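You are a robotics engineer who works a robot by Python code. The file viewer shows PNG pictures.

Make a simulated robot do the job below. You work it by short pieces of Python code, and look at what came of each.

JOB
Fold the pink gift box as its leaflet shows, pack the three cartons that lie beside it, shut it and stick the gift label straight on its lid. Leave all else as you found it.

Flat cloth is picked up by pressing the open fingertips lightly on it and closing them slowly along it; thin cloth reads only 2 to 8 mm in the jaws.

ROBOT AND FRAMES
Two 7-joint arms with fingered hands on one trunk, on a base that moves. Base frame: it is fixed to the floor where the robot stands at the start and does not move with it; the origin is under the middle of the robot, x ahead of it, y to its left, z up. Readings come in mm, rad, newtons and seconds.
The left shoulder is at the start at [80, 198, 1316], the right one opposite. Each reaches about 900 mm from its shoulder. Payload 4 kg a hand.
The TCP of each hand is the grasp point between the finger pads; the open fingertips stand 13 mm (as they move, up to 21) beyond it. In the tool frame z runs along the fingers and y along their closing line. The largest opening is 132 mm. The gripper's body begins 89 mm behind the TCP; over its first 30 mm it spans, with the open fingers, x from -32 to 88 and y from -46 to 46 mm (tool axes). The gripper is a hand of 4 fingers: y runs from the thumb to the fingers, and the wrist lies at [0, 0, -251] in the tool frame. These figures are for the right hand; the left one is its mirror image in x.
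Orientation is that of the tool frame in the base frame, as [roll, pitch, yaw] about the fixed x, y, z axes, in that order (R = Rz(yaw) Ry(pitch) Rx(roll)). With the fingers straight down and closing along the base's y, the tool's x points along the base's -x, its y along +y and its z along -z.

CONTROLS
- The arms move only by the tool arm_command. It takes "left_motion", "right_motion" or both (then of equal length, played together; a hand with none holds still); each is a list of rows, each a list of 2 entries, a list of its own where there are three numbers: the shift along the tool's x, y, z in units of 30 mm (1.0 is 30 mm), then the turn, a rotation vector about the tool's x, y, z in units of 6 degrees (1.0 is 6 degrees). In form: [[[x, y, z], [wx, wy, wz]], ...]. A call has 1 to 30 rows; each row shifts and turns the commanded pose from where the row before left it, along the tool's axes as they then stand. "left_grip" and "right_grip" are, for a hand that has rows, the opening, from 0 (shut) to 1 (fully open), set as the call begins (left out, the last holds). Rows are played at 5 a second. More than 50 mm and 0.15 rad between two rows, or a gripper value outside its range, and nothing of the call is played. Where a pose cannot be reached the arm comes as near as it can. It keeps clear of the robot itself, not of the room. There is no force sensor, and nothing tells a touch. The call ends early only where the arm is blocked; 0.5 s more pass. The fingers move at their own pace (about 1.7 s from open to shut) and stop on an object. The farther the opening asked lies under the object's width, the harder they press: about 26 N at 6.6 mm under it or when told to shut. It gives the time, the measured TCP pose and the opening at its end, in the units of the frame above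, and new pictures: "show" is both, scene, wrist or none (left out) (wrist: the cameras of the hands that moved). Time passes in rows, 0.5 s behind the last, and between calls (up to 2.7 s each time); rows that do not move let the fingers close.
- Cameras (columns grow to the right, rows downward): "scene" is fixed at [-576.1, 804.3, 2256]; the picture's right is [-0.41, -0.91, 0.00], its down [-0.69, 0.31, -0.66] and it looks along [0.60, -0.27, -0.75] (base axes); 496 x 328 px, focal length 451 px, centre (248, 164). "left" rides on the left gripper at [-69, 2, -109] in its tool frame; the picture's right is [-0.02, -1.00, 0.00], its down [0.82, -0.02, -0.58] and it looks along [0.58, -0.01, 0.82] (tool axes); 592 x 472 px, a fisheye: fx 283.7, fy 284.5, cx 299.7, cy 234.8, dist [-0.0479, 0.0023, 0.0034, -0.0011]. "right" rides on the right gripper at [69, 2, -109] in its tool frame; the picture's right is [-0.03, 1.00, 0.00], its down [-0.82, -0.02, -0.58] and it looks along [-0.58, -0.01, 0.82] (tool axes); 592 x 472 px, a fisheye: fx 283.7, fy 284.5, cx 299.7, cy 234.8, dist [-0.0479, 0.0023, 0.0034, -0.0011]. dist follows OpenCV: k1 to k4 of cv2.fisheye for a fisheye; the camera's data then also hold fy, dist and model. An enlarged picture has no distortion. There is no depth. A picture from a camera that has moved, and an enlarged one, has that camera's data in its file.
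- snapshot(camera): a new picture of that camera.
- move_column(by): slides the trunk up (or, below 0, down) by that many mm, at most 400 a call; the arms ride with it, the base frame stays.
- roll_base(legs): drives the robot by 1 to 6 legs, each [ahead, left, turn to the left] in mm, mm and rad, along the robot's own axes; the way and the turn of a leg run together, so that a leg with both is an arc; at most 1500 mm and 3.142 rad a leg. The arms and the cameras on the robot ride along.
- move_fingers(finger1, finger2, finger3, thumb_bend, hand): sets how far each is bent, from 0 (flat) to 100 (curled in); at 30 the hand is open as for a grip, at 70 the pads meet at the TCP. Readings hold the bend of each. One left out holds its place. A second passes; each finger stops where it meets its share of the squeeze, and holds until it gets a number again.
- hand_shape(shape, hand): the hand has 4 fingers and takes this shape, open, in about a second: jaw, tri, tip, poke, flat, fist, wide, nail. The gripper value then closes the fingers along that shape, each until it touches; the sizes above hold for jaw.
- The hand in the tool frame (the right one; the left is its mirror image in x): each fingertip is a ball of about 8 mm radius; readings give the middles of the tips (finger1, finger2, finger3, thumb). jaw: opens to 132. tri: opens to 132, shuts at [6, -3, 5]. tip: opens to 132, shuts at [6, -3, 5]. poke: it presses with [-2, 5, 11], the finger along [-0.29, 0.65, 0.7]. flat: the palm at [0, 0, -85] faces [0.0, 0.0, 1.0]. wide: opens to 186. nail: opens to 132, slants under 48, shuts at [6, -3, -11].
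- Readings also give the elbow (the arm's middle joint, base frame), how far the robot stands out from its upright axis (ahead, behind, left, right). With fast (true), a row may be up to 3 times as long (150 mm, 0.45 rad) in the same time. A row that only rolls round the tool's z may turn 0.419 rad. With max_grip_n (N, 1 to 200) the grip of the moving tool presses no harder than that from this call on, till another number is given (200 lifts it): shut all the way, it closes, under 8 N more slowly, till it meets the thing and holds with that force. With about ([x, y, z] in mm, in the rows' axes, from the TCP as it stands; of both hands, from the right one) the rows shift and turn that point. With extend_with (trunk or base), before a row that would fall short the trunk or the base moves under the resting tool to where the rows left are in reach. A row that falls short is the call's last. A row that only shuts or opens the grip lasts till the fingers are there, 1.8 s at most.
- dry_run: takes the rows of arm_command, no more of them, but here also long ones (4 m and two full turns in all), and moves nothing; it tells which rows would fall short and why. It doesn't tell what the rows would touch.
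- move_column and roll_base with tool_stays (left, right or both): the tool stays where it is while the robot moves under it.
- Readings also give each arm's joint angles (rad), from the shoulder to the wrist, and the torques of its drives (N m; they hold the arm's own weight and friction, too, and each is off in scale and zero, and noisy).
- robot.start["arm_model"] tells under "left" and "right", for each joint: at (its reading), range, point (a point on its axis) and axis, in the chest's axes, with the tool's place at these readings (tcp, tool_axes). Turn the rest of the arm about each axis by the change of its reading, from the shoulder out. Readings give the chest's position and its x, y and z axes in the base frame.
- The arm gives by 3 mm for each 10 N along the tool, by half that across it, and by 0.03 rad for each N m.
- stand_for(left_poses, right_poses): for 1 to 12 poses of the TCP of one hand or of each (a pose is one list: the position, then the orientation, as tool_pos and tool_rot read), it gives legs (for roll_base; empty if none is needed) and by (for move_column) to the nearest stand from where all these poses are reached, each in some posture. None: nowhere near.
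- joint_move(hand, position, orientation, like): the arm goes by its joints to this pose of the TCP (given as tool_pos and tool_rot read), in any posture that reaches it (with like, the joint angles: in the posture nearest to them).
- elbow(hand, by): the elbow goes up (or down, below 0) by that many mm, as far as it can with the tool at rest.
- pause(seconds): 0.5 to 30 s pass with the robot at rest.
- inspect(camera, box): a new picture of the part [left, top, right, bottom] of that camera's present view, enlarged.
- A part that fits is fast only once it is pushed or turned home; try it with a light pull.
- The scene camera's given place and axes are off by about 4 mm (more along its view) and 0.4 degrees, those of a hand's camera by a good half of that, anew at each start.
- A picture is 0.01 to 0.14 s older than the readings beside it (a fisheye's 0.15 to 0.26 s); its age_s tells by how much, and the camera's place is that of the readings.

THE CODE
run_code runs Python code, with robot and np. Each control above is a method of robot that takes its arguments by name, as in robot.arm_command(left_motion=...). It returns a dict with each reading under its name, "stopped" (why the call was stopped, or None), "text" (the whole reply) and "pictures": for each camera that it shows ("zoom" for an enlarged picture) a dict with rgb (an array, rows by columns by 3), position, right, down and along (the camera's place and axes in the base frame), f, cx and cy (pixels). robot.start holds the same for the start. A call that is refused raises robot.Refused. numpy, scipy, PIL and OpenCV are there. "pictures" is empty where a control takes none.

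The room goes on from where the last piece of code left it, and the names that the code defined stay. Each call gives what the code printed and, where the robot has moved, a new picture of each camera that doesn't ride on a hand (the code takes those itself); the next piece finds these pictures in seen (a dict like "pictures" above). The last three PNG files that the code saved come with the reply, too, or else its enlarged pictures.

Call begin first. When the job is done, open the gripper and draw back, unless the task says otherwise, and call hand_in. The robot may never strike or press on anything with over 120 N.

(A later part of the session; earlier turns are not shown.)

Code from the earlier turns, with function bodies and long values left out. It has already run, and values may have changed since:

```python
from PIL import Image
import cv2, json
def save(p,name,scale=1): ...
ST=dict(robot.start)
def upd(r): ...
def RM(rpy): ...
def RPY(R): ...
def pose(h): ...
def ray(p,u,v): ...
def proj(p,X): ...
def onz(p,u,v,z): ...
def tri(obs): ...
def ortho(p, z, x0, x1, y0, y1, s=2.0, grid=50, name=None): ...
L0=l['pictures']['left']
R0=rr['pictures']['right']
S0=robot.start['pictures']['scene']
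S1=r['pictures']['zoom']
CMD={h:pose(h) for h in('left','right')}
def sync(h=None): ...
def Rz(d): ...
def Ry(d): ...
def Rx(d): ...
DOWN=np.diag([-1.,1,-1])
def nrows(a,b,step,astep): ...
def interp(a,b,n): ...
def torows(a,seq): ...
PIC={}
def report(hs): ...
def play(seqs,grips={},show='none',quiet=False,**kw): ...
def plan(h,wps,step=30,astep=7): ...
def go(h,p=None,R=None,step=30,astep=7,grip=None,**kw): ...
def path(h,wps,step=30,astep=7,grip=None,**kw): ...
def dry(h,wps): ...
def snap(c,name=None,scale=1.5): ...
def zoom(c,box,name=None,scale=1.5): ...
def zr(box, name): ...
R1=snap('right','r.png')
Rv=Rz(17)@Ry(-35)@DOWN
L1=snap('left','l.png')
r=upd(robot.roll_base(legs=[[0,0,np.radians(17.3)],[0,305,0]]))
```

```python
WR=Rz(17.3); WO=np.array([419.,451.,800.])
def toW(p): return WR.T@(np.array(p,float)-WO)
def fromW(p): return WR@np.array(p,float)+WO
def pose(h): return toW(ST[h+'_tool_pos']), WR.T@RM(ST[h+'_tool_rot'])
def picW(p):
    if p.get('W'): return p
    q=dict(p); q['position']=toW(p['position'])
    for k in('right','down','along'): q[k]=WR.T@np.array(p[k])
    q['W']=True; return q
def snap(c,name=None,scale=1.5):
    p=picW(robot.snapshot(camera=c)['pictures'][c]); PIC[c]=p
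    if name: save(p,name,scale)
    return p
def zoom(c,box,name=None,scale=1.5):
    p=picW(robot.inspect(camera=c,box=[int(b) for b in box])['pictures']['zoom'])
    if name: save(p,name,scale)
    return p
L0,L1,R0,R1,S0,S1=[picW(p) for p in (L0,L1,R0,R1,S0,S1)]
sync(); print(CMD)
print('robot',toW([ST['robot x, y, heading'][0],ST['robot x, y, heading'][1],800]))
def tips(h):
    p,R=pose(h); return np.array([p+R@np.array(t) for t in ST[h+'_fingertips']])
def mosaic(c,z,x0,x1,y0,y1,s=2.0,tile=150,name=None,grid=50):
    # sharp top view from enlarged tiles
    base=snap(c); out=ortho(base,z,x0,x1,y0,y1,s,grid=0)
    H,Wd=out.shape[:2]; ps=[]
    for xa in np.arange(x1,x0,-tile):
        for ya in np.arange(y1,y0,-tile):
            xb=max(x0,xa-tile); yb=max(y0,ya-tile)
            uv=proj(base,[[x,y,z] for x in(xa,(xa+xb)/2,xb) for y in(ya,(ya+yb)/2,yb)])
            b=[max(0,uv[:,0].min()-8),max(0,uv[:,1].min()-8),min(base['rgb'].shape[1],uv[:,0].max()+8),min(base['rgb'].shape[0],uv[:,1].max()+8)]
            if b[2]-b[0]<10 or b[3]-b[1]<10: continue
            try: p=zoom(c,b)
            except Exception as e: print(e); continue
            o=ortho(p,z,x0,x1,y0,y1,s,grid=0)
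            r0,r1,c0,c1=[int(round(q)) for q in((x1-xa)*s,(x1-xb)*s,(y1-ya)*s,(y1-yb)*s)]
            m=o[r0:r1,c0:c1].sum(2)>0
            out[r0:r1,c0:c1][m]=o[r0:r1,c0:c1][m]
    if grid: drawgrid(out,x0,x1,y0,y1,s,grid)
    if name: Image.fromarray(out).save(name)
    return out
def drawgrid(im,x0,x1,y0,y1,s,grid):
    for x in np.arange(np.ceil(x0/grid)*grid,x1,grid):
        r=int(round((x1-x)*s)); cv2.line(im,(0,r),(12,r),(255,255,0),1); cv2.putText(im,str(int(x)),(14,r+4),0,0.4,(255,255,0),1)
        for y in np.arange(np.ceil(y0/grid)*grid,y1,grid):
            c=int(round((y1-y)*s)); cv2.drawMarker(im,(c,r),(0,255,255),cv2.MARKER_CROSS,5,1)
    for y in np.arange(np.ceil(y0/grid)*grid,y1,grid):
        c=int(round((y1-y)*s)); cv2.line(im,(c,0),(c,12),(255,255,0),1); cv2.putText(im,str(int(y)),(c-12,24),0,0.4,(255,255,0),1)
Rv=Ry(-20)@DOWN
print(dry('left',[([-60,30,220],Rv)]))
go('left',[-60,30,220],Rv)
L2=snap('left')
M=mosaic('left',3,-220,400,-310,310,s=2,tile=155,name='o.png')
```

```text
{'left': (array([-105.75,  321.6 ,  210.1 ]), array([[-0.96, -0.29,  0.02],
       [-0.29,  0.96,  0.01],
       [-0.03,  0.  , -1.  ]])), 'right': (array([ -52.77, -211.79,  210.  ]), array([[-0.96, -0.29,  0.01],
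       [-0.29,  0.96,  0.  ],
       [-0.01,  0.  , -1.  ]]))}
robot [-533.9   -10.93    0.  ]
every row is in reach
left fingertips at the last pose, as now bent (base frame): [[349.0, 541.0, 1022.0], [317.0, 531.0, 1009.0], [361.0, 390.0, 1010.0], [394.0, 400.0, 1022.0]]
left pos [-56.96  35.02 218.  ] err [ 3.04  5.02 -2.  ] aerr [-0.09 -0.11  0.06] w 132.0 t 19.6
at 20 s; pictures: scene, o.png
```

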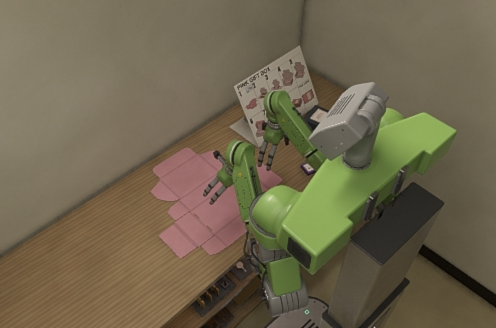

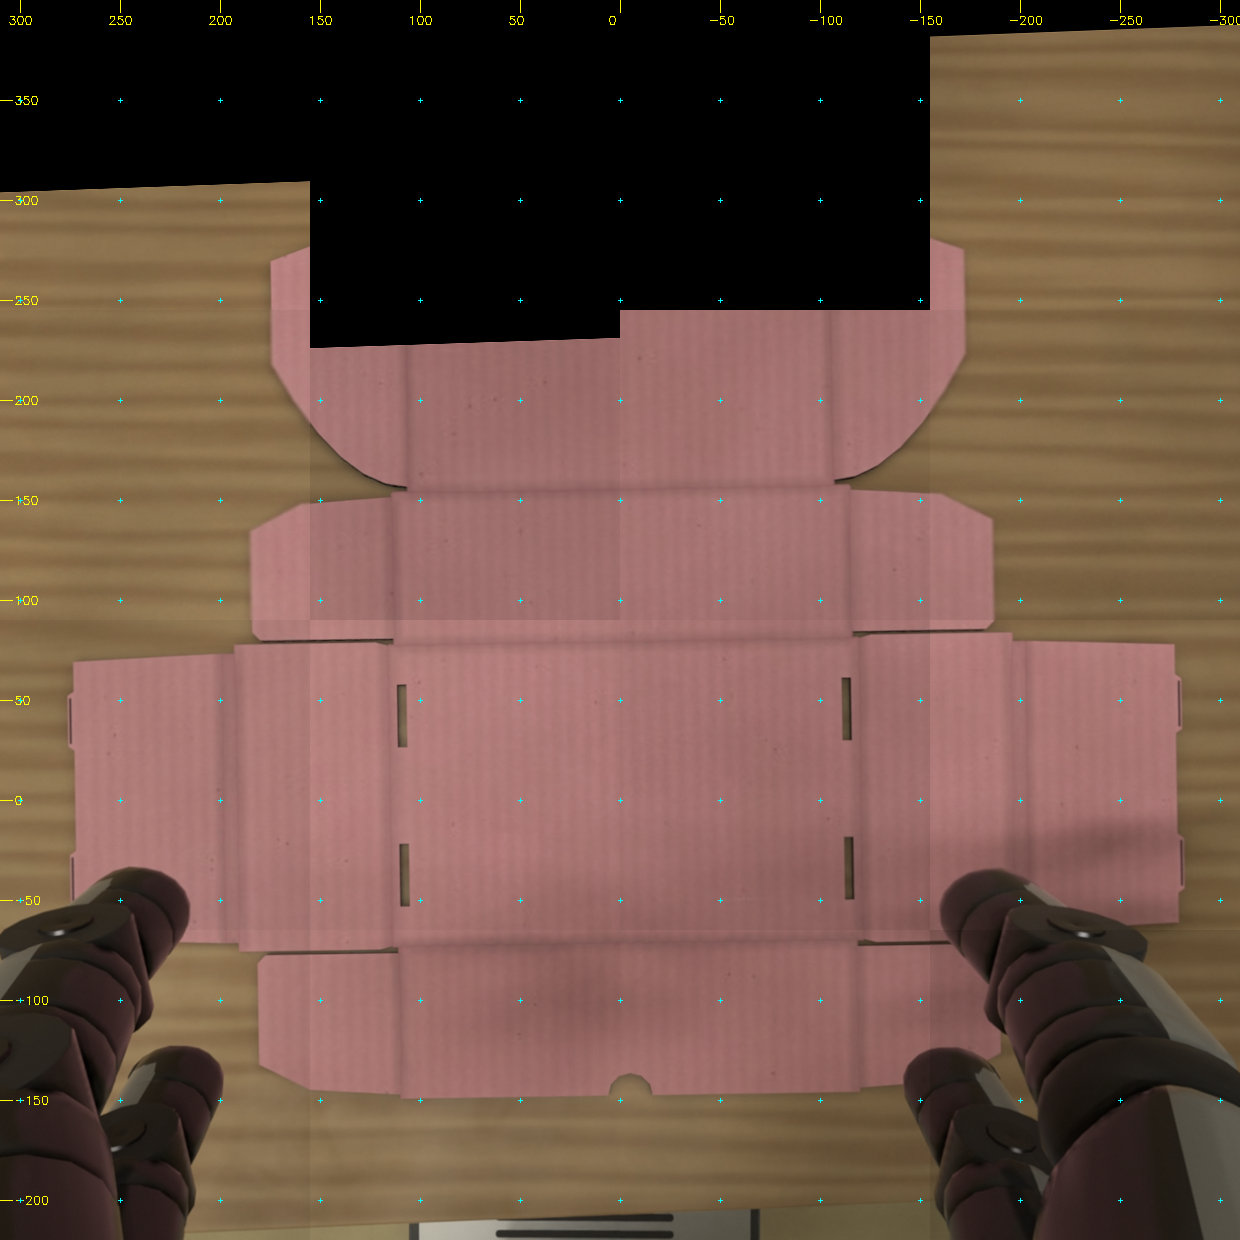

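```python
go('left',[-60,200,220],Ry(-20)@DOWN)
Rr=Rz(60)@Ry(-10)@DOWN
print(dry('right',[([-110,-230,60],Rr)]))
go('right',[-110,-230,60],Rr)
R2=snap('right'); Image.fromarray(R2['rgb']).rotate(180).resize((1184,944),Image.LANCZOS).save('r.png')
def look(c,X,half,name=None,size=(1036,826),rot=None):
    b=PIC[c] if PIC[c].get('W') else picW(PIC[c])
    u,v=proj(b,X)[0]; H,Wd=b['rgb'].shape[:2]
    box=[max(0,u-half),max(0,v-half*H/Wd),min(Wd,u+half),min(H,v+half*H/Wd)]
    p=zoom(c,box)
    if name:
        im=Image.fromarray(p['rgb'])
        if rot if rot is not None else c=='right': im=im.rotate(180)
        im.resize((im.width*2,im.height*2),Image.LANCZOS).save(name)
    return p
z1=look('right',[-110,-180,2],50,'z1.png')
z2=look('right',[-40,-280,2],60,'z2.png')
```

```text
left pos [-59.44 204.63 220.8 ] err [0.56 4.63 0.8 ] aerr [-0.14 -0.11  0.04] w 132.0 t 21.9
every row is in reach
right fingertips at the last pose, as now bent (base frame): [[304.0, 200.0, 852.0], [312.0, 235.0, 858.0], [457.0, 202.0, 859.0], [449.0, 168.0, 852.0]]
right pos [-110.21 -227.73   59.2 ] err [-0.21  2.27 -0.8 ] aerr [-0.01  0.04 -0.08] w 131.9 t 23.7
at 24 s; pictures: scene, r.png, z1.png, z2.png
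```

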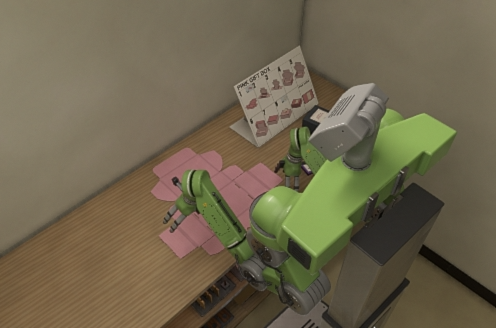

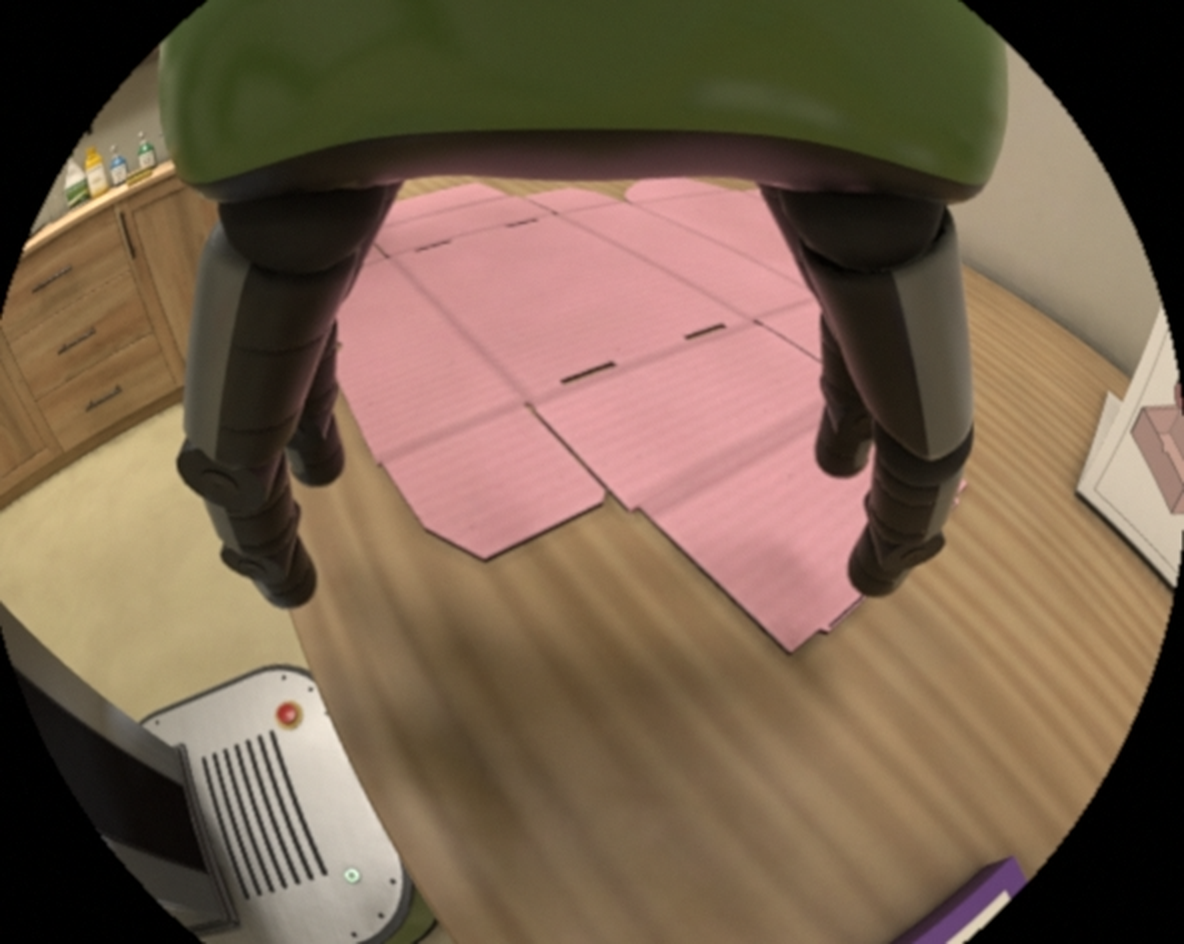

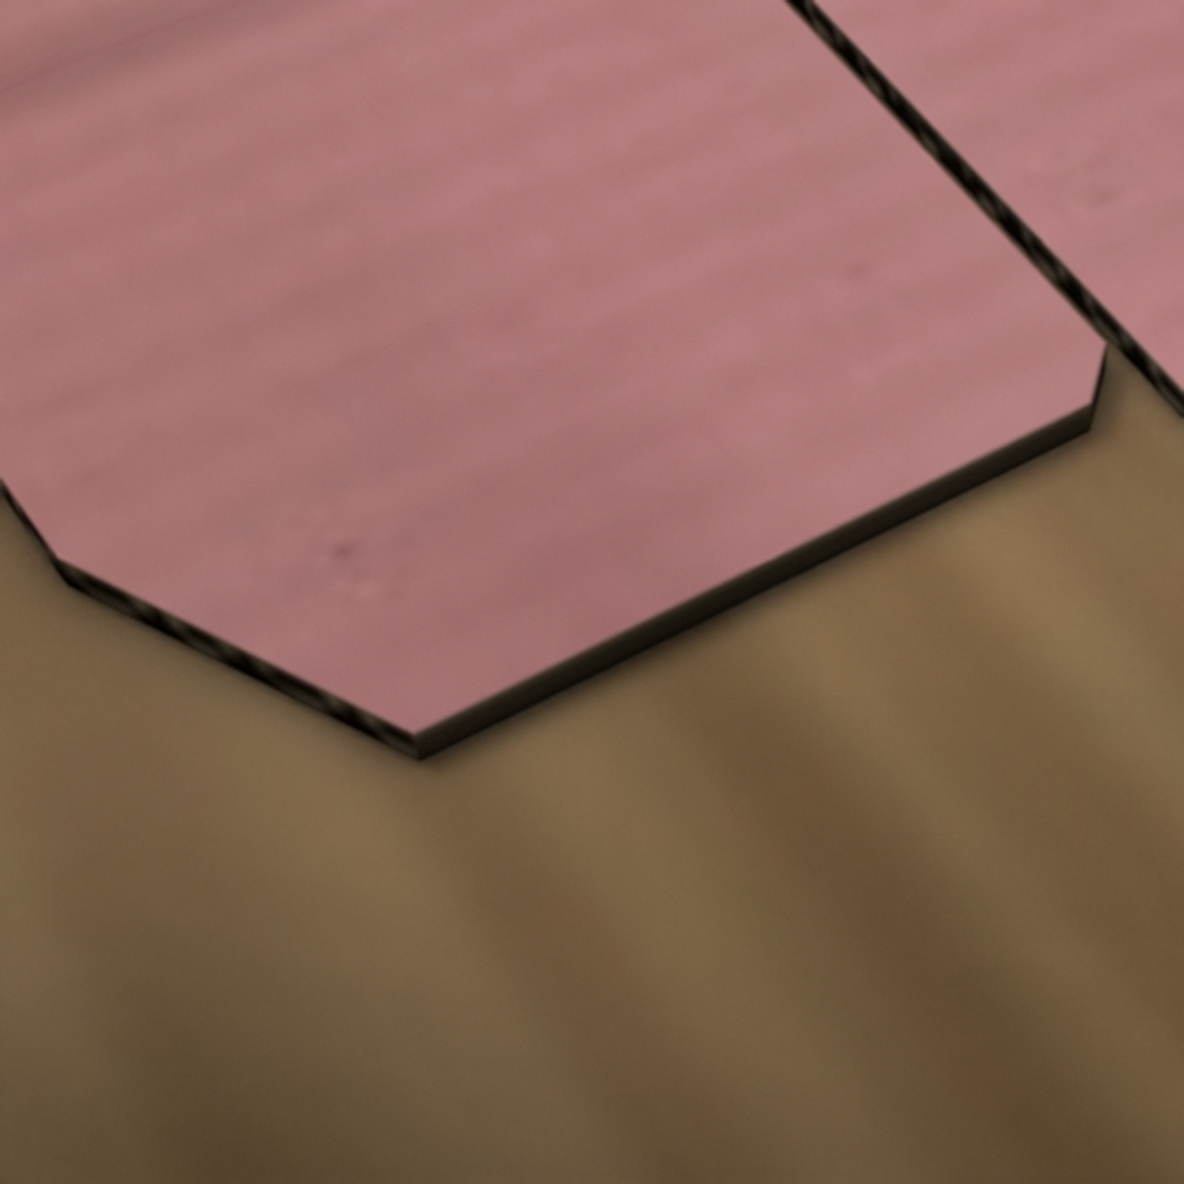

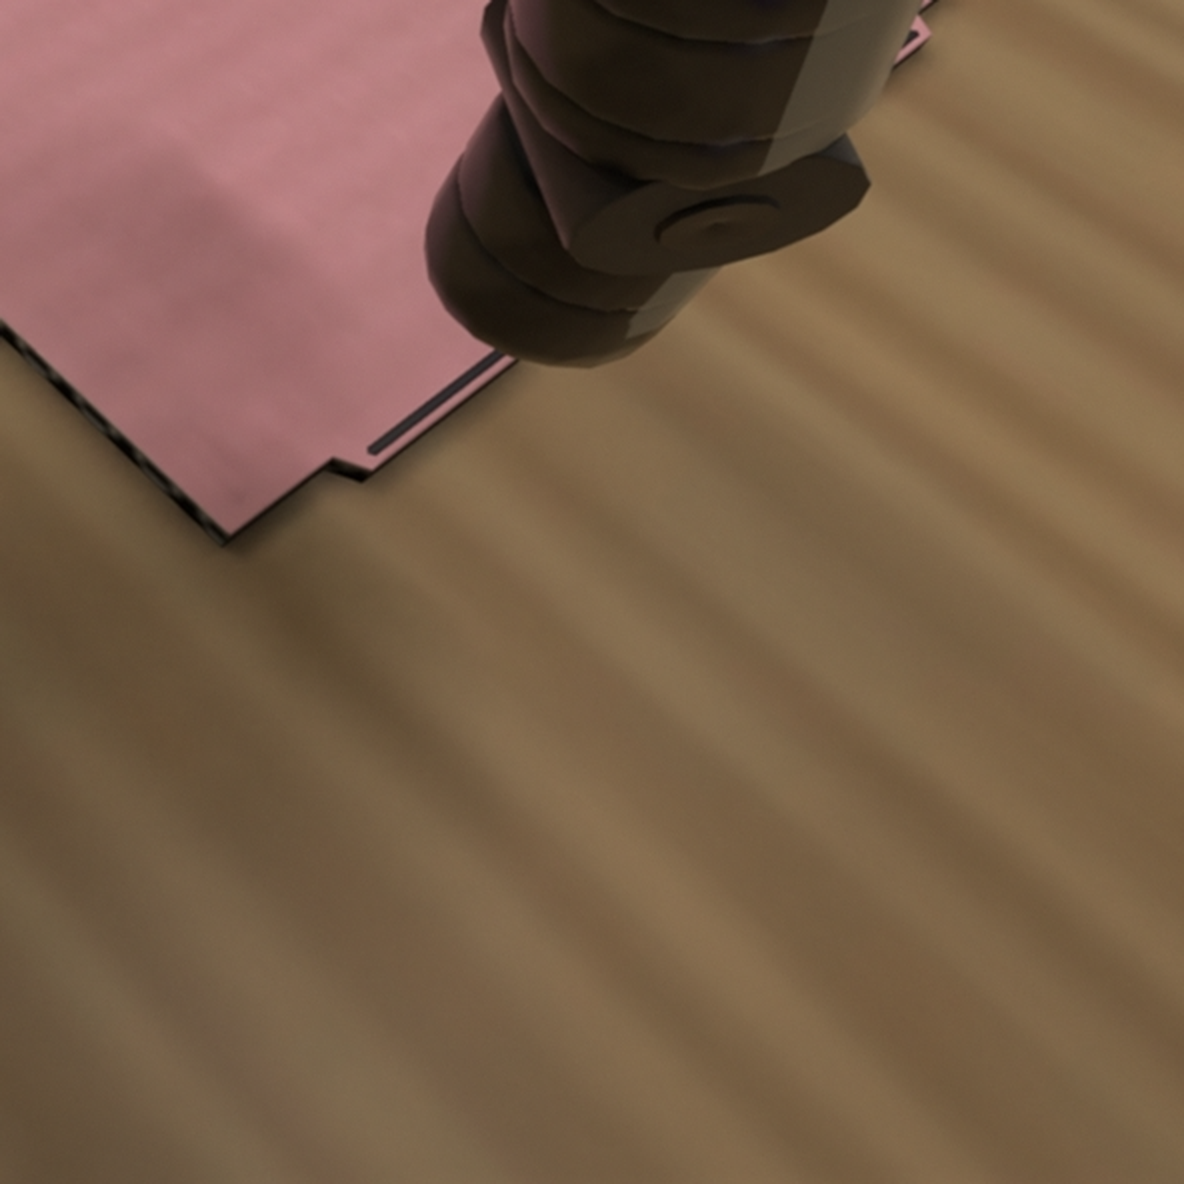

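```python
def nudge(h,e): CMD[h]=(CMD[h][0]+np.array(e,float),CMD[h][1])
nudge('left',[1.5,4.7,0]); nudge('right',[0,1.5,0])
go('right',[-20,-110,130],Rz(90)@DOWN)
r=upd(robot.hand_shape(shape='nail',hand='right')); print(ST['right_bend'],ST['right_fingertips'],ST['right_width'])
for g in (0.5,0.36,0.2,0.0,0.25):
    go('right',grip=g,quiet=True); print(g,ST['right_bend'],ST['right_fingertips'],ST['right_width'])
Rl=Rz(90)@DOWN
print(dry('left',[([-20,60,100],Rl)]))
```

```text
right pos [ -21.87 -109.55  130.4 ] err [-1.87  0.45  0.4 ] aerr [-0.11  0.26 -0.01] w 131.9 t 25.5
[30.0, 30.0, 30.0, 30.0] [[18.3, 74.1, 4.8], [-18.0, 73.4, 5.2], [-17.7, -73.5, 4.9], [17.7, -74.5, 5.2]] 131.9
0.5 [53.0, 53.0, 53.0, 45.0] [[18.8, 36.7, 1.0], [-17.3, 37.0, 0.6], [-17.1, -36.9, 1.0], [17.7, -38.5, 2.4]] 66.3
0.36 [60.0, 60.0, 60.0, 42.0] [[18.6, 31.3, -10.6], [-17.3, 31.0, -10.5], [-17.7, -31.6, -11.6], [18.0, -32.6, -11.5]] 47.6
0.2 [68.0, 68.0, 68.0, 51.0] [[18.1, 21.3, -11.0], [-17.7, 19.2, -10.3], [-18.0, -20.2, -10.5], [18.8, -20.5, -11.4]] 24.9
0.0 [76.0, 75.0, 75.0, 86.0] [[17.9, 3.9, -11.2], [-17.8, 6.0, -10.9], [-18.2, -5.7, -11.5], [18.1, -6.0, -10.9]] 0.0
0.25 [65.0, 65.0, 65.0, 49.0] [[18.0, 25.6, -11.6], [-17.6, 24.6, -10.5], [-17.9, -24.5, -11.2], [17.5, -25.2, -11.7]] 32.7
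left hand would fall short: row 2, 3, 4 (row 2: joint 3, 7 at its end (1 is at the shoulder); short by 32.0 mm and 0.262 rad; another posture of the arm reaches the last pose; with extend_with the robot looks for a place from which the rows are in reach)
left fingertips at the last pose, as now bent (base frame): [[307.0, 496.0, 895.0], [318.0, 461.0, 895.0], [459.0, 505.0, 895.0], [448.0, 539.0, 895.0]]
at 34 s; pictures: scene
```

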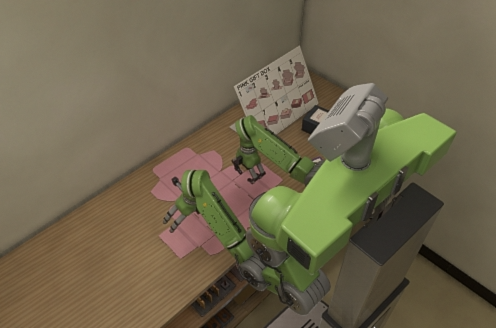

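```python
DL=Rz(180)@DOWN
w=[([-40,200,200],Rz(-90)@DOWN),([-20,150,160],DL),([-20,70,60],Rz(-90)@Ry(-20)@DL)]
print(dry('left',w))
```

```text
every row is in reach
left fingertips at the last pose, as now bent (base frame): [[305.0, 502.0, 849.0], [315.0, 470.0, 862.0], [456.0, 514.0, 862.0], [446.0, 546.0, 849.0]]
at 34 s; pictures: scene
```

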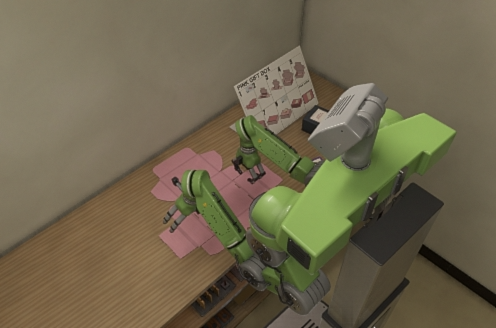

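```python
go('right',[-20,-110,60],Rz(90)@DOWN)
w=[([-40,200,200],Rz(-90)@DOWN),([-20,150,160],DL),([-20,10,70],Rz(-90)@Ry(-35)@DL)]
print(dry('left',w))
path('left',w)
print(ST['left_joint angles'],ST['right_joint angles'])
p=snap('left'); Image.fromarray(p['rgb']).rotate(180).resize((1184,944),Image.LANCZOS).save('l.png')
z=look('left',tips('right').mean(0)+[0,0,30],90,'z1.png',rot=True)
```

```text
right pos [ -21.11 -107.8    59.2 ] err [-1.11  2.2  -0.8 ] aerr [-0.11  0.32 -0.12] w 32.9 t 35.2
every row is in reach
left fingertips at the last pose, as now bent (base frame): [[324.0, 442.0, 856.0], [333.0, 414.0, 876.0], [474.0, 458.0, 877.0], [465.0, 486.0, 856.0]]
left pos [-19.35   7.49  70.6 ] err [ 0.65 -2.51  0.6 ] aerr [-0.24 -0.12  0.02] w 132.0 t 44.5
[-0.08, -0.045, 0.74, 1.091, 1.332, -2.094, -2.241] [-0.225, -0.12, 1.058, 0.843, 2.346, 2.231, -0.569]
at 44 s; pictures: scene, l.png, z1.png
```

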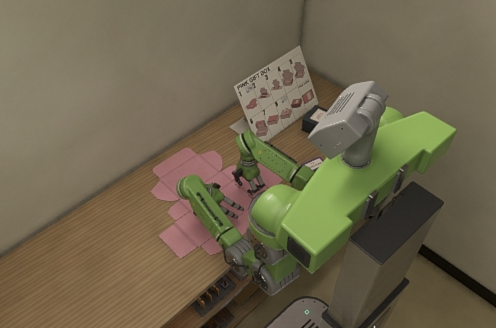

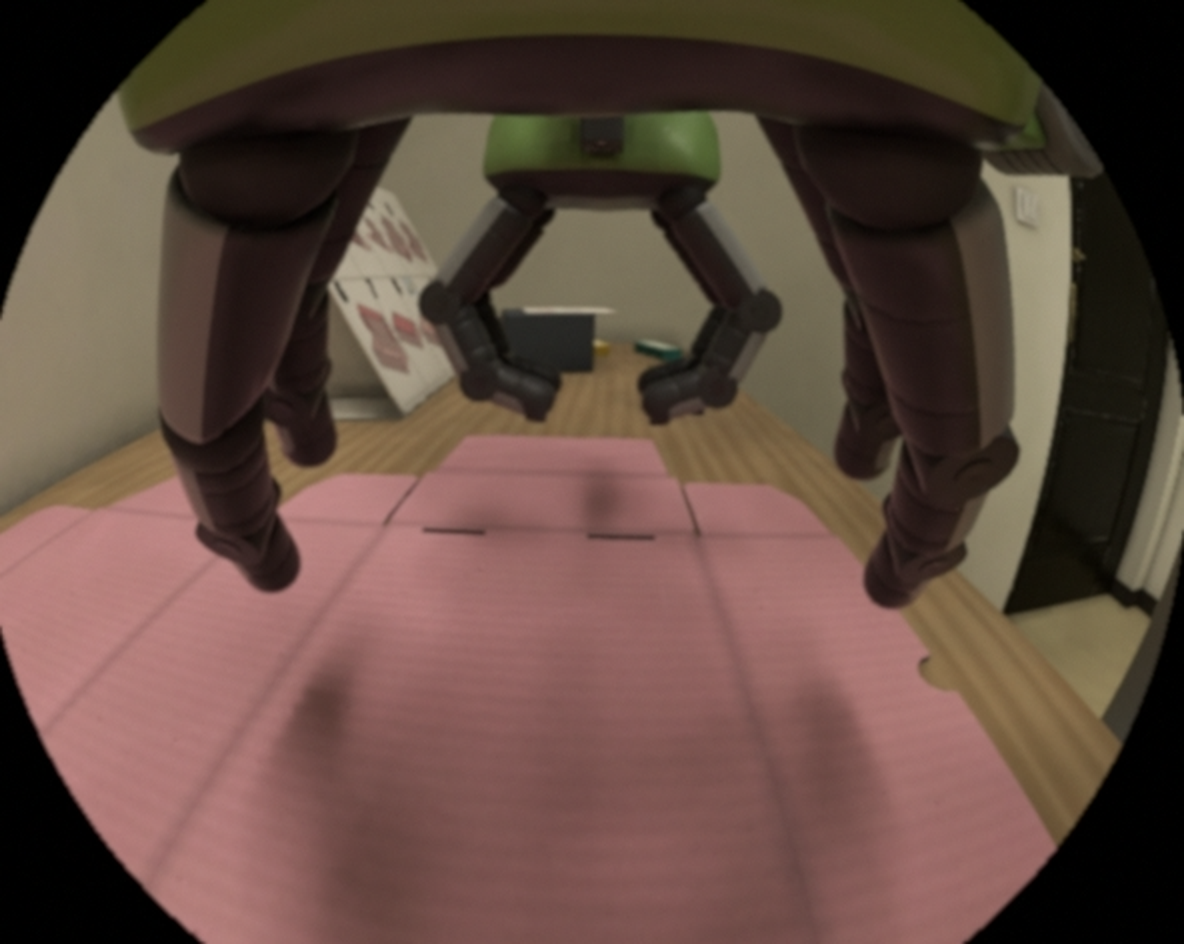

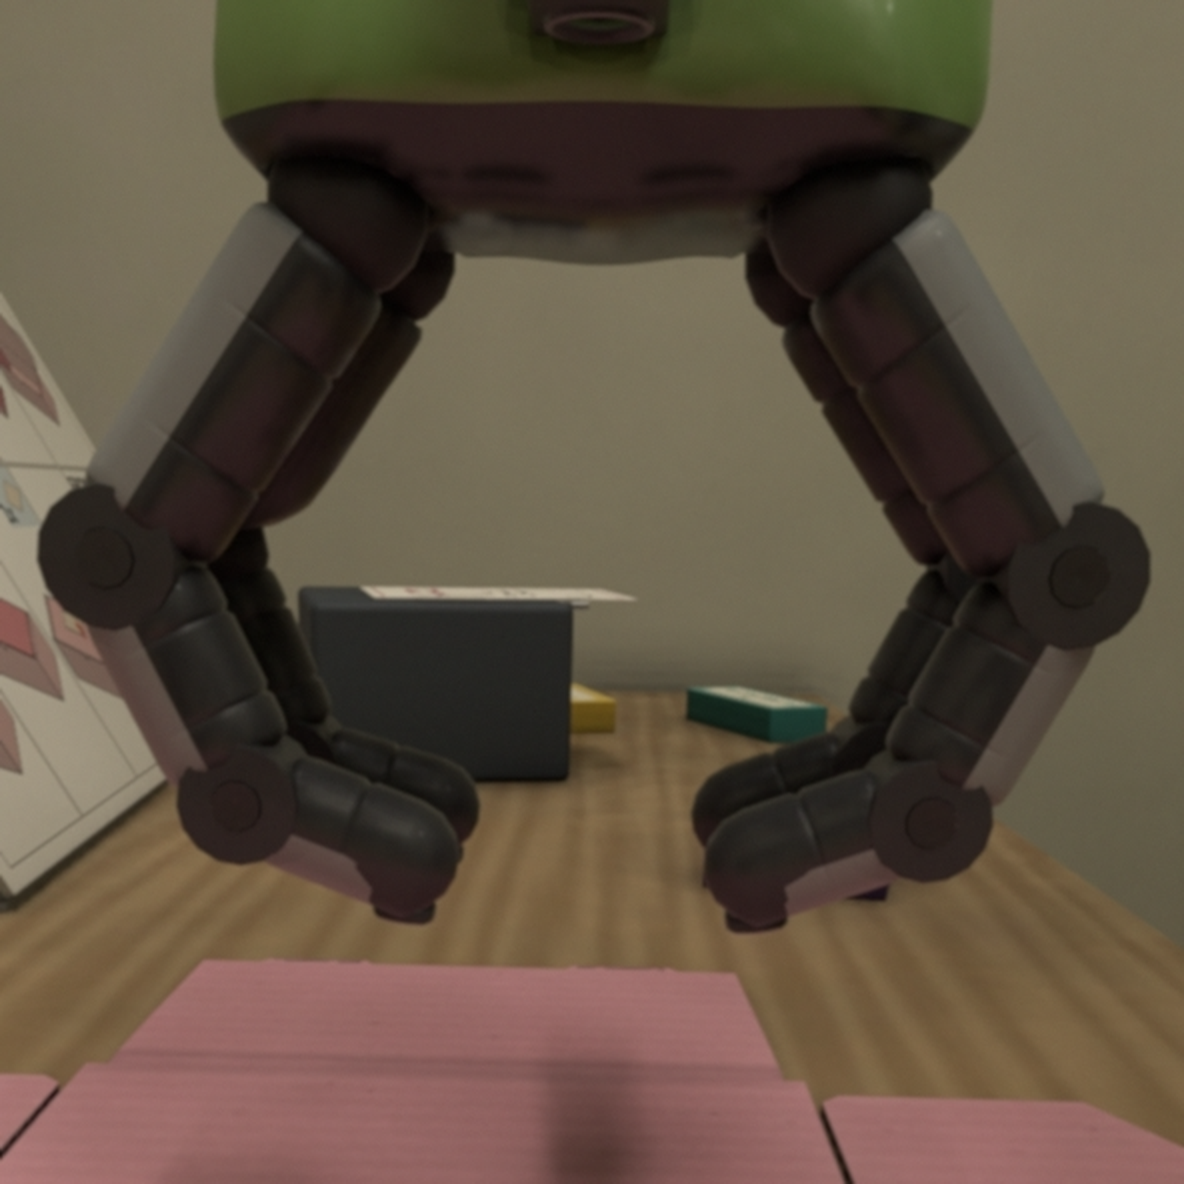

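```python
def sideview(c,h,xoff=18,s=3,yr=120,z0=-130,z1=30):
    b=snap(c); p,R=pose(h)
    z=look(c,p+R@np.array([xoff,0,-45]),150)
    ys=np.arange(-yr,yr,1/s); zs=np.arange(z0,z1,1/s); Y,Z=np.meshgrid(ys,zs)
    P=p+np.stack([np.full(Y.size,xoff),Y.ravel(),Z.ravel()],1)@R.T
    uv=proj(z,P).astype(np.float32)
    im=cv2.remap(z['rgb'],uv[:,0].reshape(Y.shape),uv[:,1].reshape(Y.shape),cv2.INTER_CUBIC)
    im=np.clip((im/255.)**0.7*255,0,255).astype(np.uint8)
    for y in range(-100,101,20):
        for zz in range(-120,21,20): cv2.drawMarker(im,(int((y+yr)*s),int((zz-z0)*s)),(0,255,255) if (y and zz) else (255,0,0),cv2.MARKER_CROSS,5,1)
    for t in ST[h+'_fingertips']: cv2.circle(im,(int((t[1]+yr)*s),int((t[2]-z0)*s)),int(8*s),(255,255,0),1)
    return im
ims=[]
print(pose('right')[1][:,0])
ims.append(sideview('left','right',-18))
upd(robot.hand_shape(shape='jaw',hand='right')); ims.append(sideview('left','right',-18)); print('jaw',ST['right_fingertips'])
go('right',grip=0.5,quiet=True); ims.append(sideview('left','right',-18)); print(ST['right_bend'],ST['right_fingertips'])
go('right',grip=0,quiet=True); ims.append(sideview('left','right',-18)); print(ST['right_bend'],ST['right_fingertips'])
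upd(robot.hand_shape(shape='poke',hand='right')); ims.append(sideview('left','right',-18)); print('poke',ST['right_bend'],ST['right_fingertips'])
upd(robot.hand_shape(shape='flat',hand='right')); ims.append(sideview('left','right',-18)); print('flat',ST['right_bend'],ST['right_fingertips'])
Image.fromarray(np.vstack([np.hstack(ims[i:i+2]) for i in(0,2,4)])).save('h.png')
```

```text
[-0. -1.  0.]
jaw [[18.8, 72.8, 5.5], [-18.2, 73.6, 4.8], [-18.4, -73.0, 5.8], [18.6, -72.8, 5.8]]
[50.0, 50.0, 50.0, 50.0] [[17.9, 39.3, 5.0], [-18.9, 40.1, 4.7], [-17.9, -40.2, 4.8], [17.9, -40.8, 5.0]]
[71.0, 72.0, 72.0, 70.0] [[17.9, 6.2, 4.6], [-17.5, 5.2, 4.3], [-17.7, -5.4, 3.8], [17.7, -2.7, 4.2]]
poke [82.0, 80.0, 81.0, 31.0] [[17.9, 7.8, -31.8], [-17.7, 8.8, -29.4], [-17.9, -10.7, -31.2], [1.0, 2.9, 5.4]]
flat [60.0, 65.0, 64.0, 30.0] [[17.6, 17.0, 14.7], [-18.3, 9.3, 14.1], [-18.1, -9.7, 13.6], [8.5, 22.0, 1.4]]
at 53 s; pictures: scene, h.png
```

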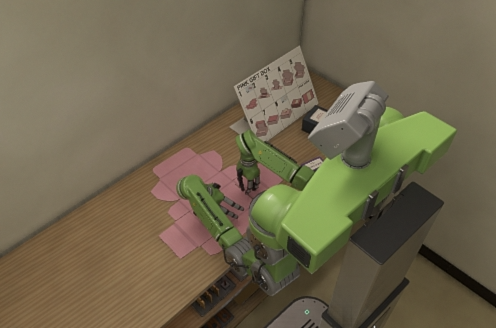

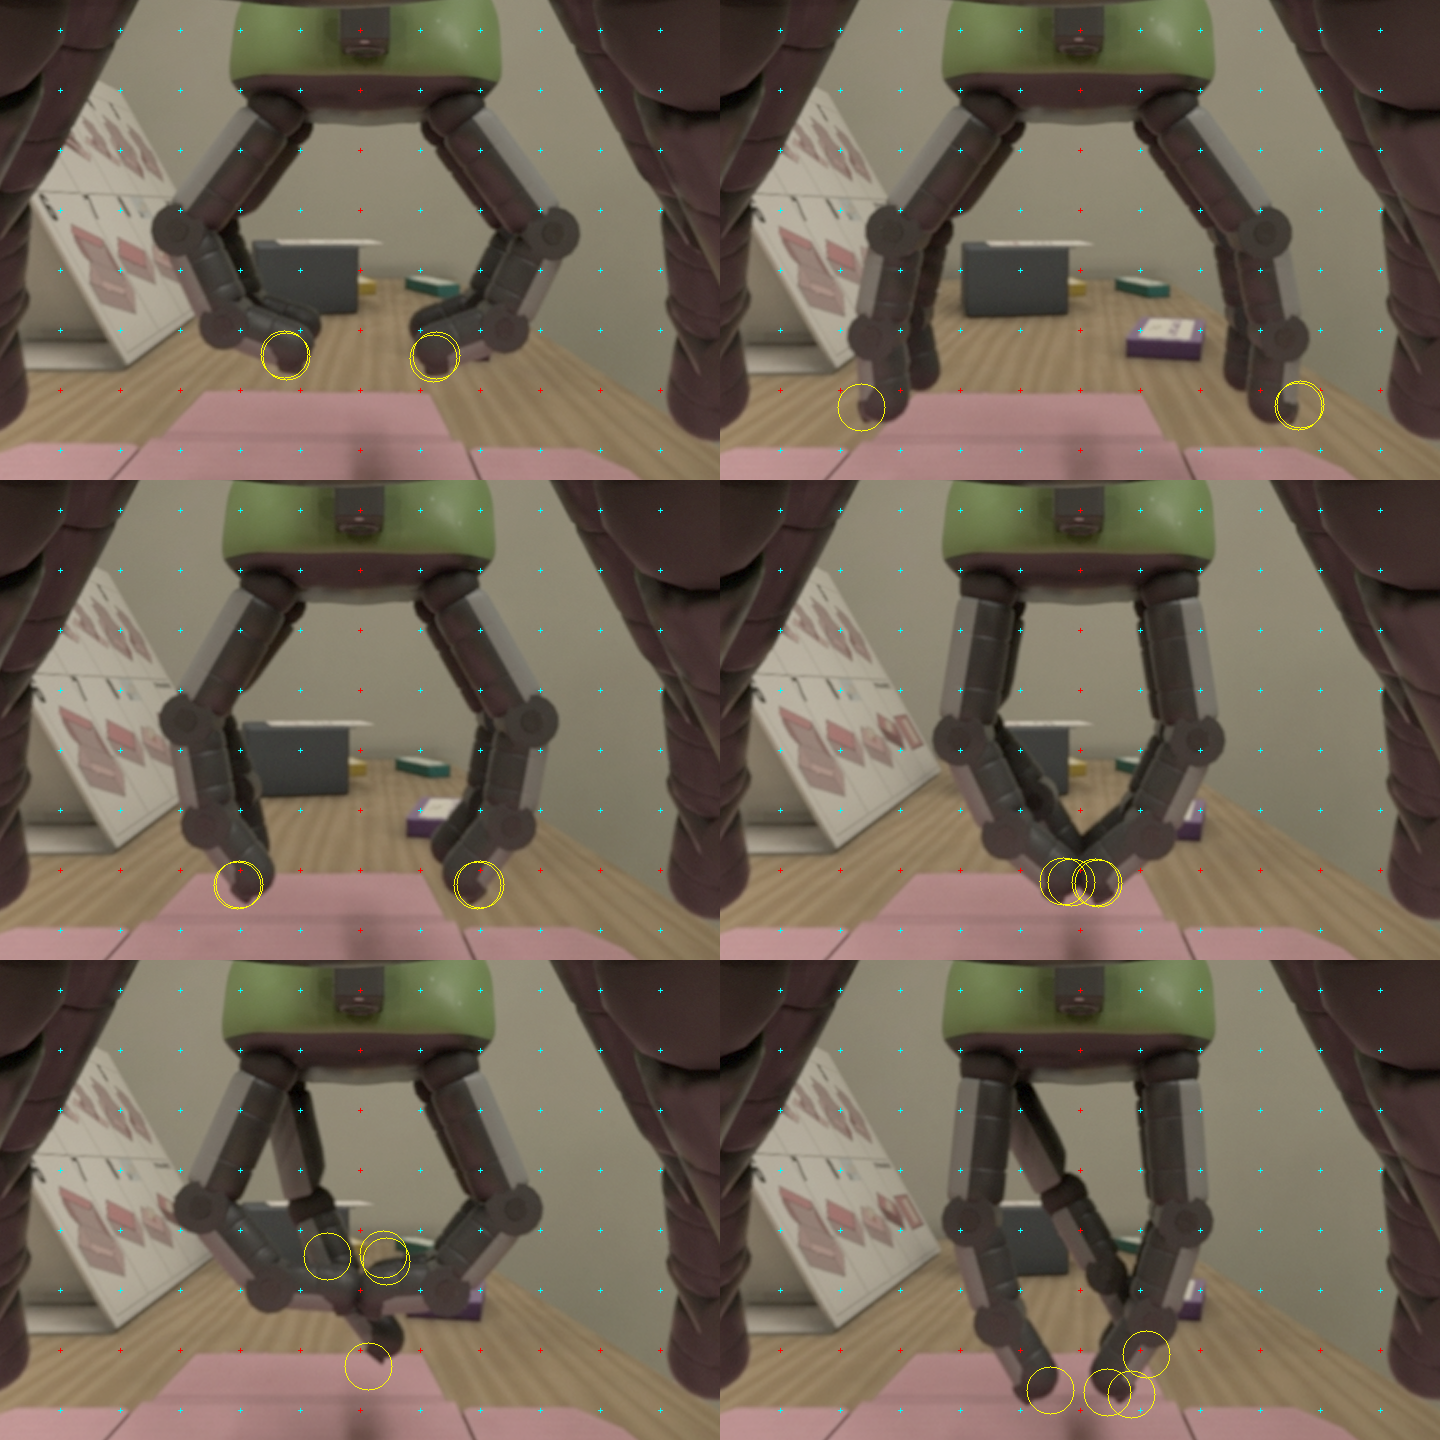

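```python
upd(robot.hand_shape(shape='jaw',hand='right'))
go('right',[-60,-220,100],DOWN,grip=1)
go('left',[0,30,60],Rz(-90)@DL,grip=0.5)
go('left',[0,30,30])
def probe(h,d,n,stop=None):
    for i in range(n):
        go(h,CMD[h][0]+np.array(d,float),quiet=True)
        p,R=pose(h)
        print('cmd',CMD[h][0],'err',p-CMD[h][0],'tipz',tips(h)[:,2],'tq',np.array(ST[h+'_joint torques']))
probe('left',[0,0,-2],9)
```

```text
right pos [ -62.23 -219.31  101.3 ] err [-2.23  0.69  1.3 ] aerr [-0.15  0.06  0.21] w 131.9 t 57.2
left pos [ 0.73 27.22 61.8 ] err [ 0.73 -2.78  1.8 ] aerr [-0.11 -0.03  0.05] w 70.7 t 58.7
left pos [ 1.43 28.46 31.2 ] err [ 1.43 -1.54  1.2 ] aerr [-0.11 -0.03 -0.07] w 65.3 t 59.4
cmd [ 0. 30. 28.] err [ 0.92 -2.84  0.1 ] tipz [22.96 23.7  22.64 23.2 ] tq [-2.18  9.53 15.3   8.33 -0.04 -0.09  0.03]
cmd [ 0. 30. 26.] err [ 1.53 -3.24  0.1 ] tipz [20.96 21.7  20.64 21.2 ] tq [-0.96  9.83 15.17  8.21 -0.09  0.1   0.04]
cmd [ 0. 30. 24.] err [ 1.71 -2.99 -0.  ] tipz [18.86 19.6  18.54 19.1 ] tq [-2.14  9.6  14.22  7.87 -0.18  0.13 -0.01]
cmd [ 0. 30. 22.] err [-0.64 -2.46  0.2 ] tipz [17.06 17.8  16.74 17.3 ] tq [-0.93 10.35 14.67  8.29 -0.12  0.08 -0.02]
cmd [ 0. 30. 20.] err [ 1.12 -3.54  0.2 ] tipz [15.06 15.8  14.74 15.3 ] tq [-2.33  9.78 14.86  8.66 -0.13  0.08 -0.09]
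cmd [ 0. 30. 18.] err [ 0.43 -2.06  0.2 ] tipz [13.06 13.8  12.74 13.3 ] tq [-1.09  9.97 14.52  7.57 -0.14  0.08 -0.02]
cmd [ 0. 30. 16.] err [ 0.46 -2.28  2.  ] tipz [12.9  13.57 12.5  13.13] tq [-1.96  8.48 12.9   6.77  0.1   0.49  0.04]
cmd [ 0. 30. 14.] err [ 0.65 -2.34  3.7 ] tipz [12.56 13.3  12.24 12.8 ] tq [-2.08  6.63  9.87  5.87  0.21  0.73  0.03]
cmd [ 0. 30. 12.] err [ 2.21 -2.41  5.  ] tipz [11.6  12.65 12.1  12.05] tq [-2.21  6.81  9.36  5.16  0.4   0.75  0.05]
at 64 s; pictures: scene
```

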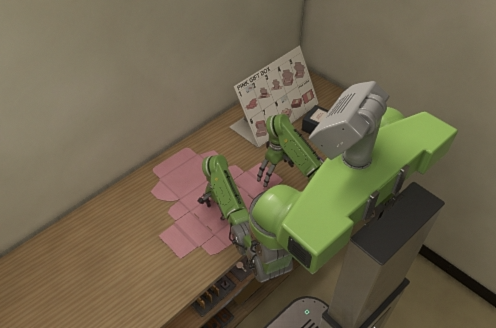

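```python
go('left',[0,30,50],quiet=True); nudge('left',[0.8,-2.5,0])
go('left',[45,20,50],DL,grip=1)
go('right',[-150,-60,80],Rz(90)@DOWN); 
upd(robot.hand_shape(shape='nail',hand='right')); go('right',grip=0.3)
print(ST['right_bend'],ST['right_fingertips'])
for v in (0,15):
    upd(robot.move_fingers(finger3=v,thumb_bend=v,hand='right')); upd(robot.pause(seconds=1)); print(v,ST['right_bend'],ST['right_fingertips'])
snap('right','r.png')
```

```text
left pos [45.78 19.88 49.5 ] err [ 0.78 -0.12 -0.5 ] aerr [ 0.21 -0.11  0.23] w 131.6 t 68.2
right pos [-150.94  -58.88   80.3 ] err [-0.94  1.12  0.3 ] aerr [-0.4   0.15 -0.12] w 131.9 t 71.2
right pos [-150.64  -59.28   80.2 ] err [-0.64  0.72  0.2 ] aerr [-0.23  0.21 -0.35] w 37.2 t 74.8
[63.0, 63.0, 63.0, 46.0] [[17.6, 26.8, -11.4], [-18.0, 27.2, -11.3], [-18.2, -27.1, -10.7], [17.7, -28.0, -11.3]]
0 [62.0, 62.0, 30.0, 20.0] [[18.0, 27.4, -10.4], [-18.0, 27.2, -11.3], [-18.5, -74.2, -1.3], [18.5, -104.6, -13.6]]
15 [62.0, 62.0, 15.0, 26.0] [[18.0, 27.4, -10.4], [-18.0, 27.2, -11.3], [-17.8, -88.3, -1.8], [17.5, -91.8, -4.1]]
at 79 s; pictures: scene, r.png
```

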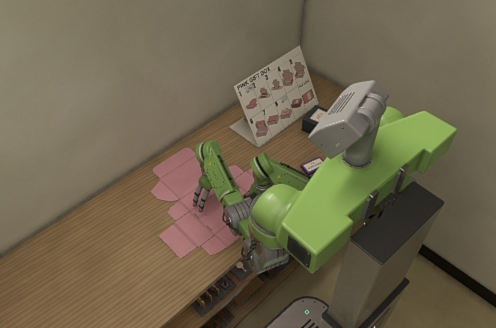

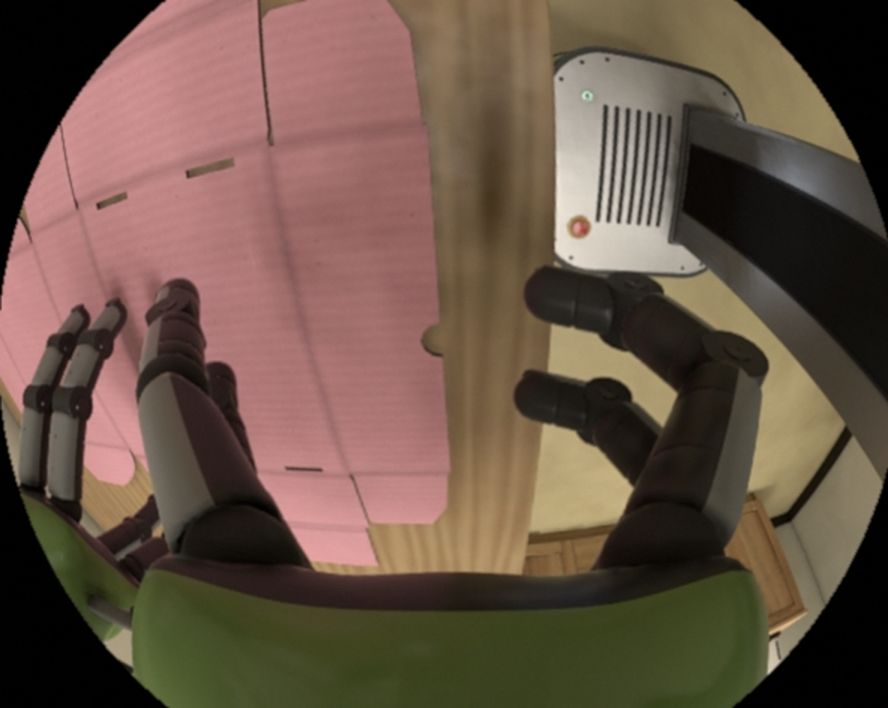

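```python
for v in (100,100):
    r=upd(robot.move_fingers(finger3=v,thumb_bend=v,hand='right')); upd(robot.pause(seconds=1.5)); print(v,ST['right_bend'],ST['right_fingertips'])
print(r['text'][:300])
snap('right','r.png')
```

```text
100 [62.0, 62.0, 82.0, 100.0] [[18.0, 27.4, -10.4], [-17.7, 28.4, -10.3], [-18.0, 15.0, -8.2], [18.1, 28.2, -40.3]]
100 [62.0, 62.0, 100.0, 100.0] [[18.0, 27.4, -10.4], [-17.7, 28.4, -10.3], [-17.3, 22.1, -43.5], [18.3, 28.9, -37.3]]
time_s: 83.5
left_tool_pos: [456.4, 483.8, 849.4]
left_tool_rot: [-3.14, 0.0, 0.303]
left_width: 131.6
left_shape: jaw
left_bend: [30.0, 30.0, 29.0, 30.0]
left_fingertips: [[-17.5, 73.8, 5.1], [17.9, 74.7, 5.0], [18.2, -75.2, 5.5], [-17.5, -73.8, 6.3]]
left_joint angles: [-0.323, 0.319, 0.731, 0.609
at 85 s; pictures: scene, r.png
```

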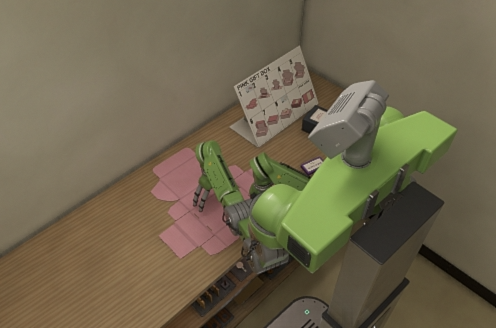

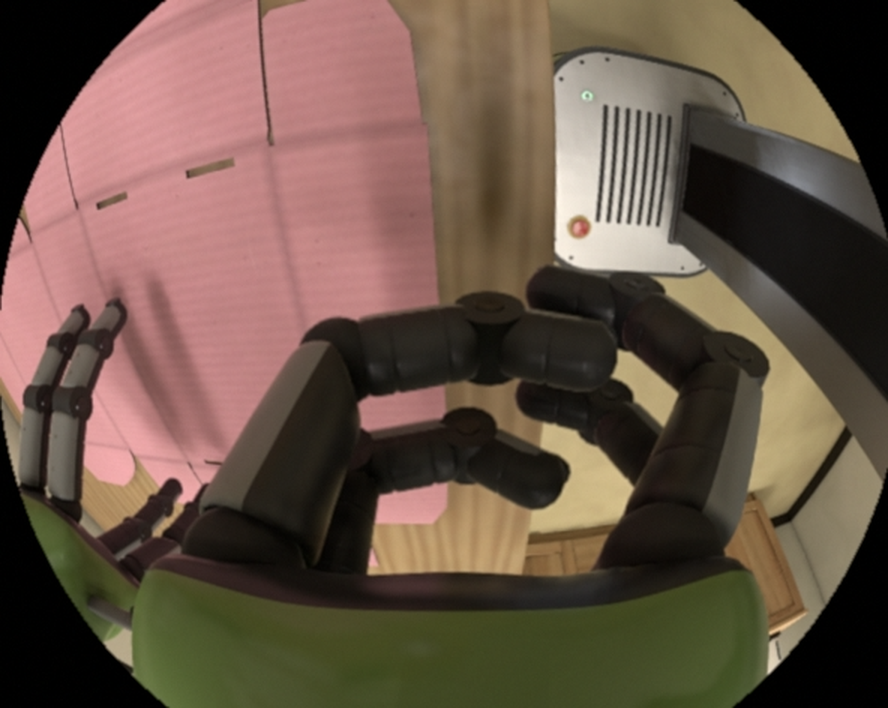

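```python
go('left',[45,20,24],quiet=True); go('left',[45,20,14],step=4)
nudge('right',[-0.8,0.9,0.2])
go('right',[-136,-50,10])
probe('right',[0,0,-1.5],8)
snap('right'); z=look('right',tips('right')[0]+[8,0,-6],60,'z1.png')
```

```text
left pos [44.2  20.17 15.6 ] err [-0.8   0.17  1.6 ] aerr [ 0.09 -0.11  0.18] w 131.6 t 86.5
right pos [-135.67  -50.23   11.6 ] err [ 0.33 -0.23  1.6 ] aerr [-0.34  0.32 -0.3 ] w 12.6 t 87.6
cmd [-136.   -50.     8.5] err [-0.27 -0.46  2.7 ] tipz [21.79 21.51 54.69 48.69] tq [ 0.04  3.8   9.31  5.82 -0.06 -0.06  0.01]
cmd [-136.  -50.    7.] err [-1.1  -1.46  3.4 ] tipz [20.99 20.71 53.89 47.89] tq [ 0.    4.3   9.3   5.38  0.   -0.17  0.  ]
cmd [-136.   -50.     5.5] err [-1.04 -1.58  2.3 ] tipz [18.39 18.11 51.29 45.29] tq [-0.05  4.1   9.44  5.69 -0.05 -0.1  -0.09]
cmd [-136.  -50.    4.] err [-2.06  0.52  2.2 ] tipz [16.79 16.51 49.69 43.69] tq [-0.17  3.91  9.26  5.8  -0.1  -0.09 -0.09]
cmd [-136.   -50.     2.5] err [-1.46 -1.24  1.7 ] tipz [14.79 14.51 47.69 41.69] tq [ 0.02  4.48  9.4   5.45  0.01 -0.16  0.02]
cmd [-136.  -50.    1.] err [-0.97 -0.03  1.1 ] tipz [12.69 12.41 45.59 39.59] tq [ 0.05  4.54  9.5   5.76 -0.02 -0.26 -0.04]
cmd [-136.   -50.    -0.5] err [-0.7   0.51  1.  ] tipz [11.09 10.81 43.99 37.99] tq [ 0.16  4.19  9.19  5.57  0.01 -0.17 -0.05]
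cmd [-136.  -50.   -2.] err [-0.56  1.31  0.5 ] tipz [ 9.09  8.81 41.99 35.99] tq [ 0.17  3.65  9.63  5.71 -0.14 -0.03 -0.03]
at 92 s; pictures: scene, z1.png
```

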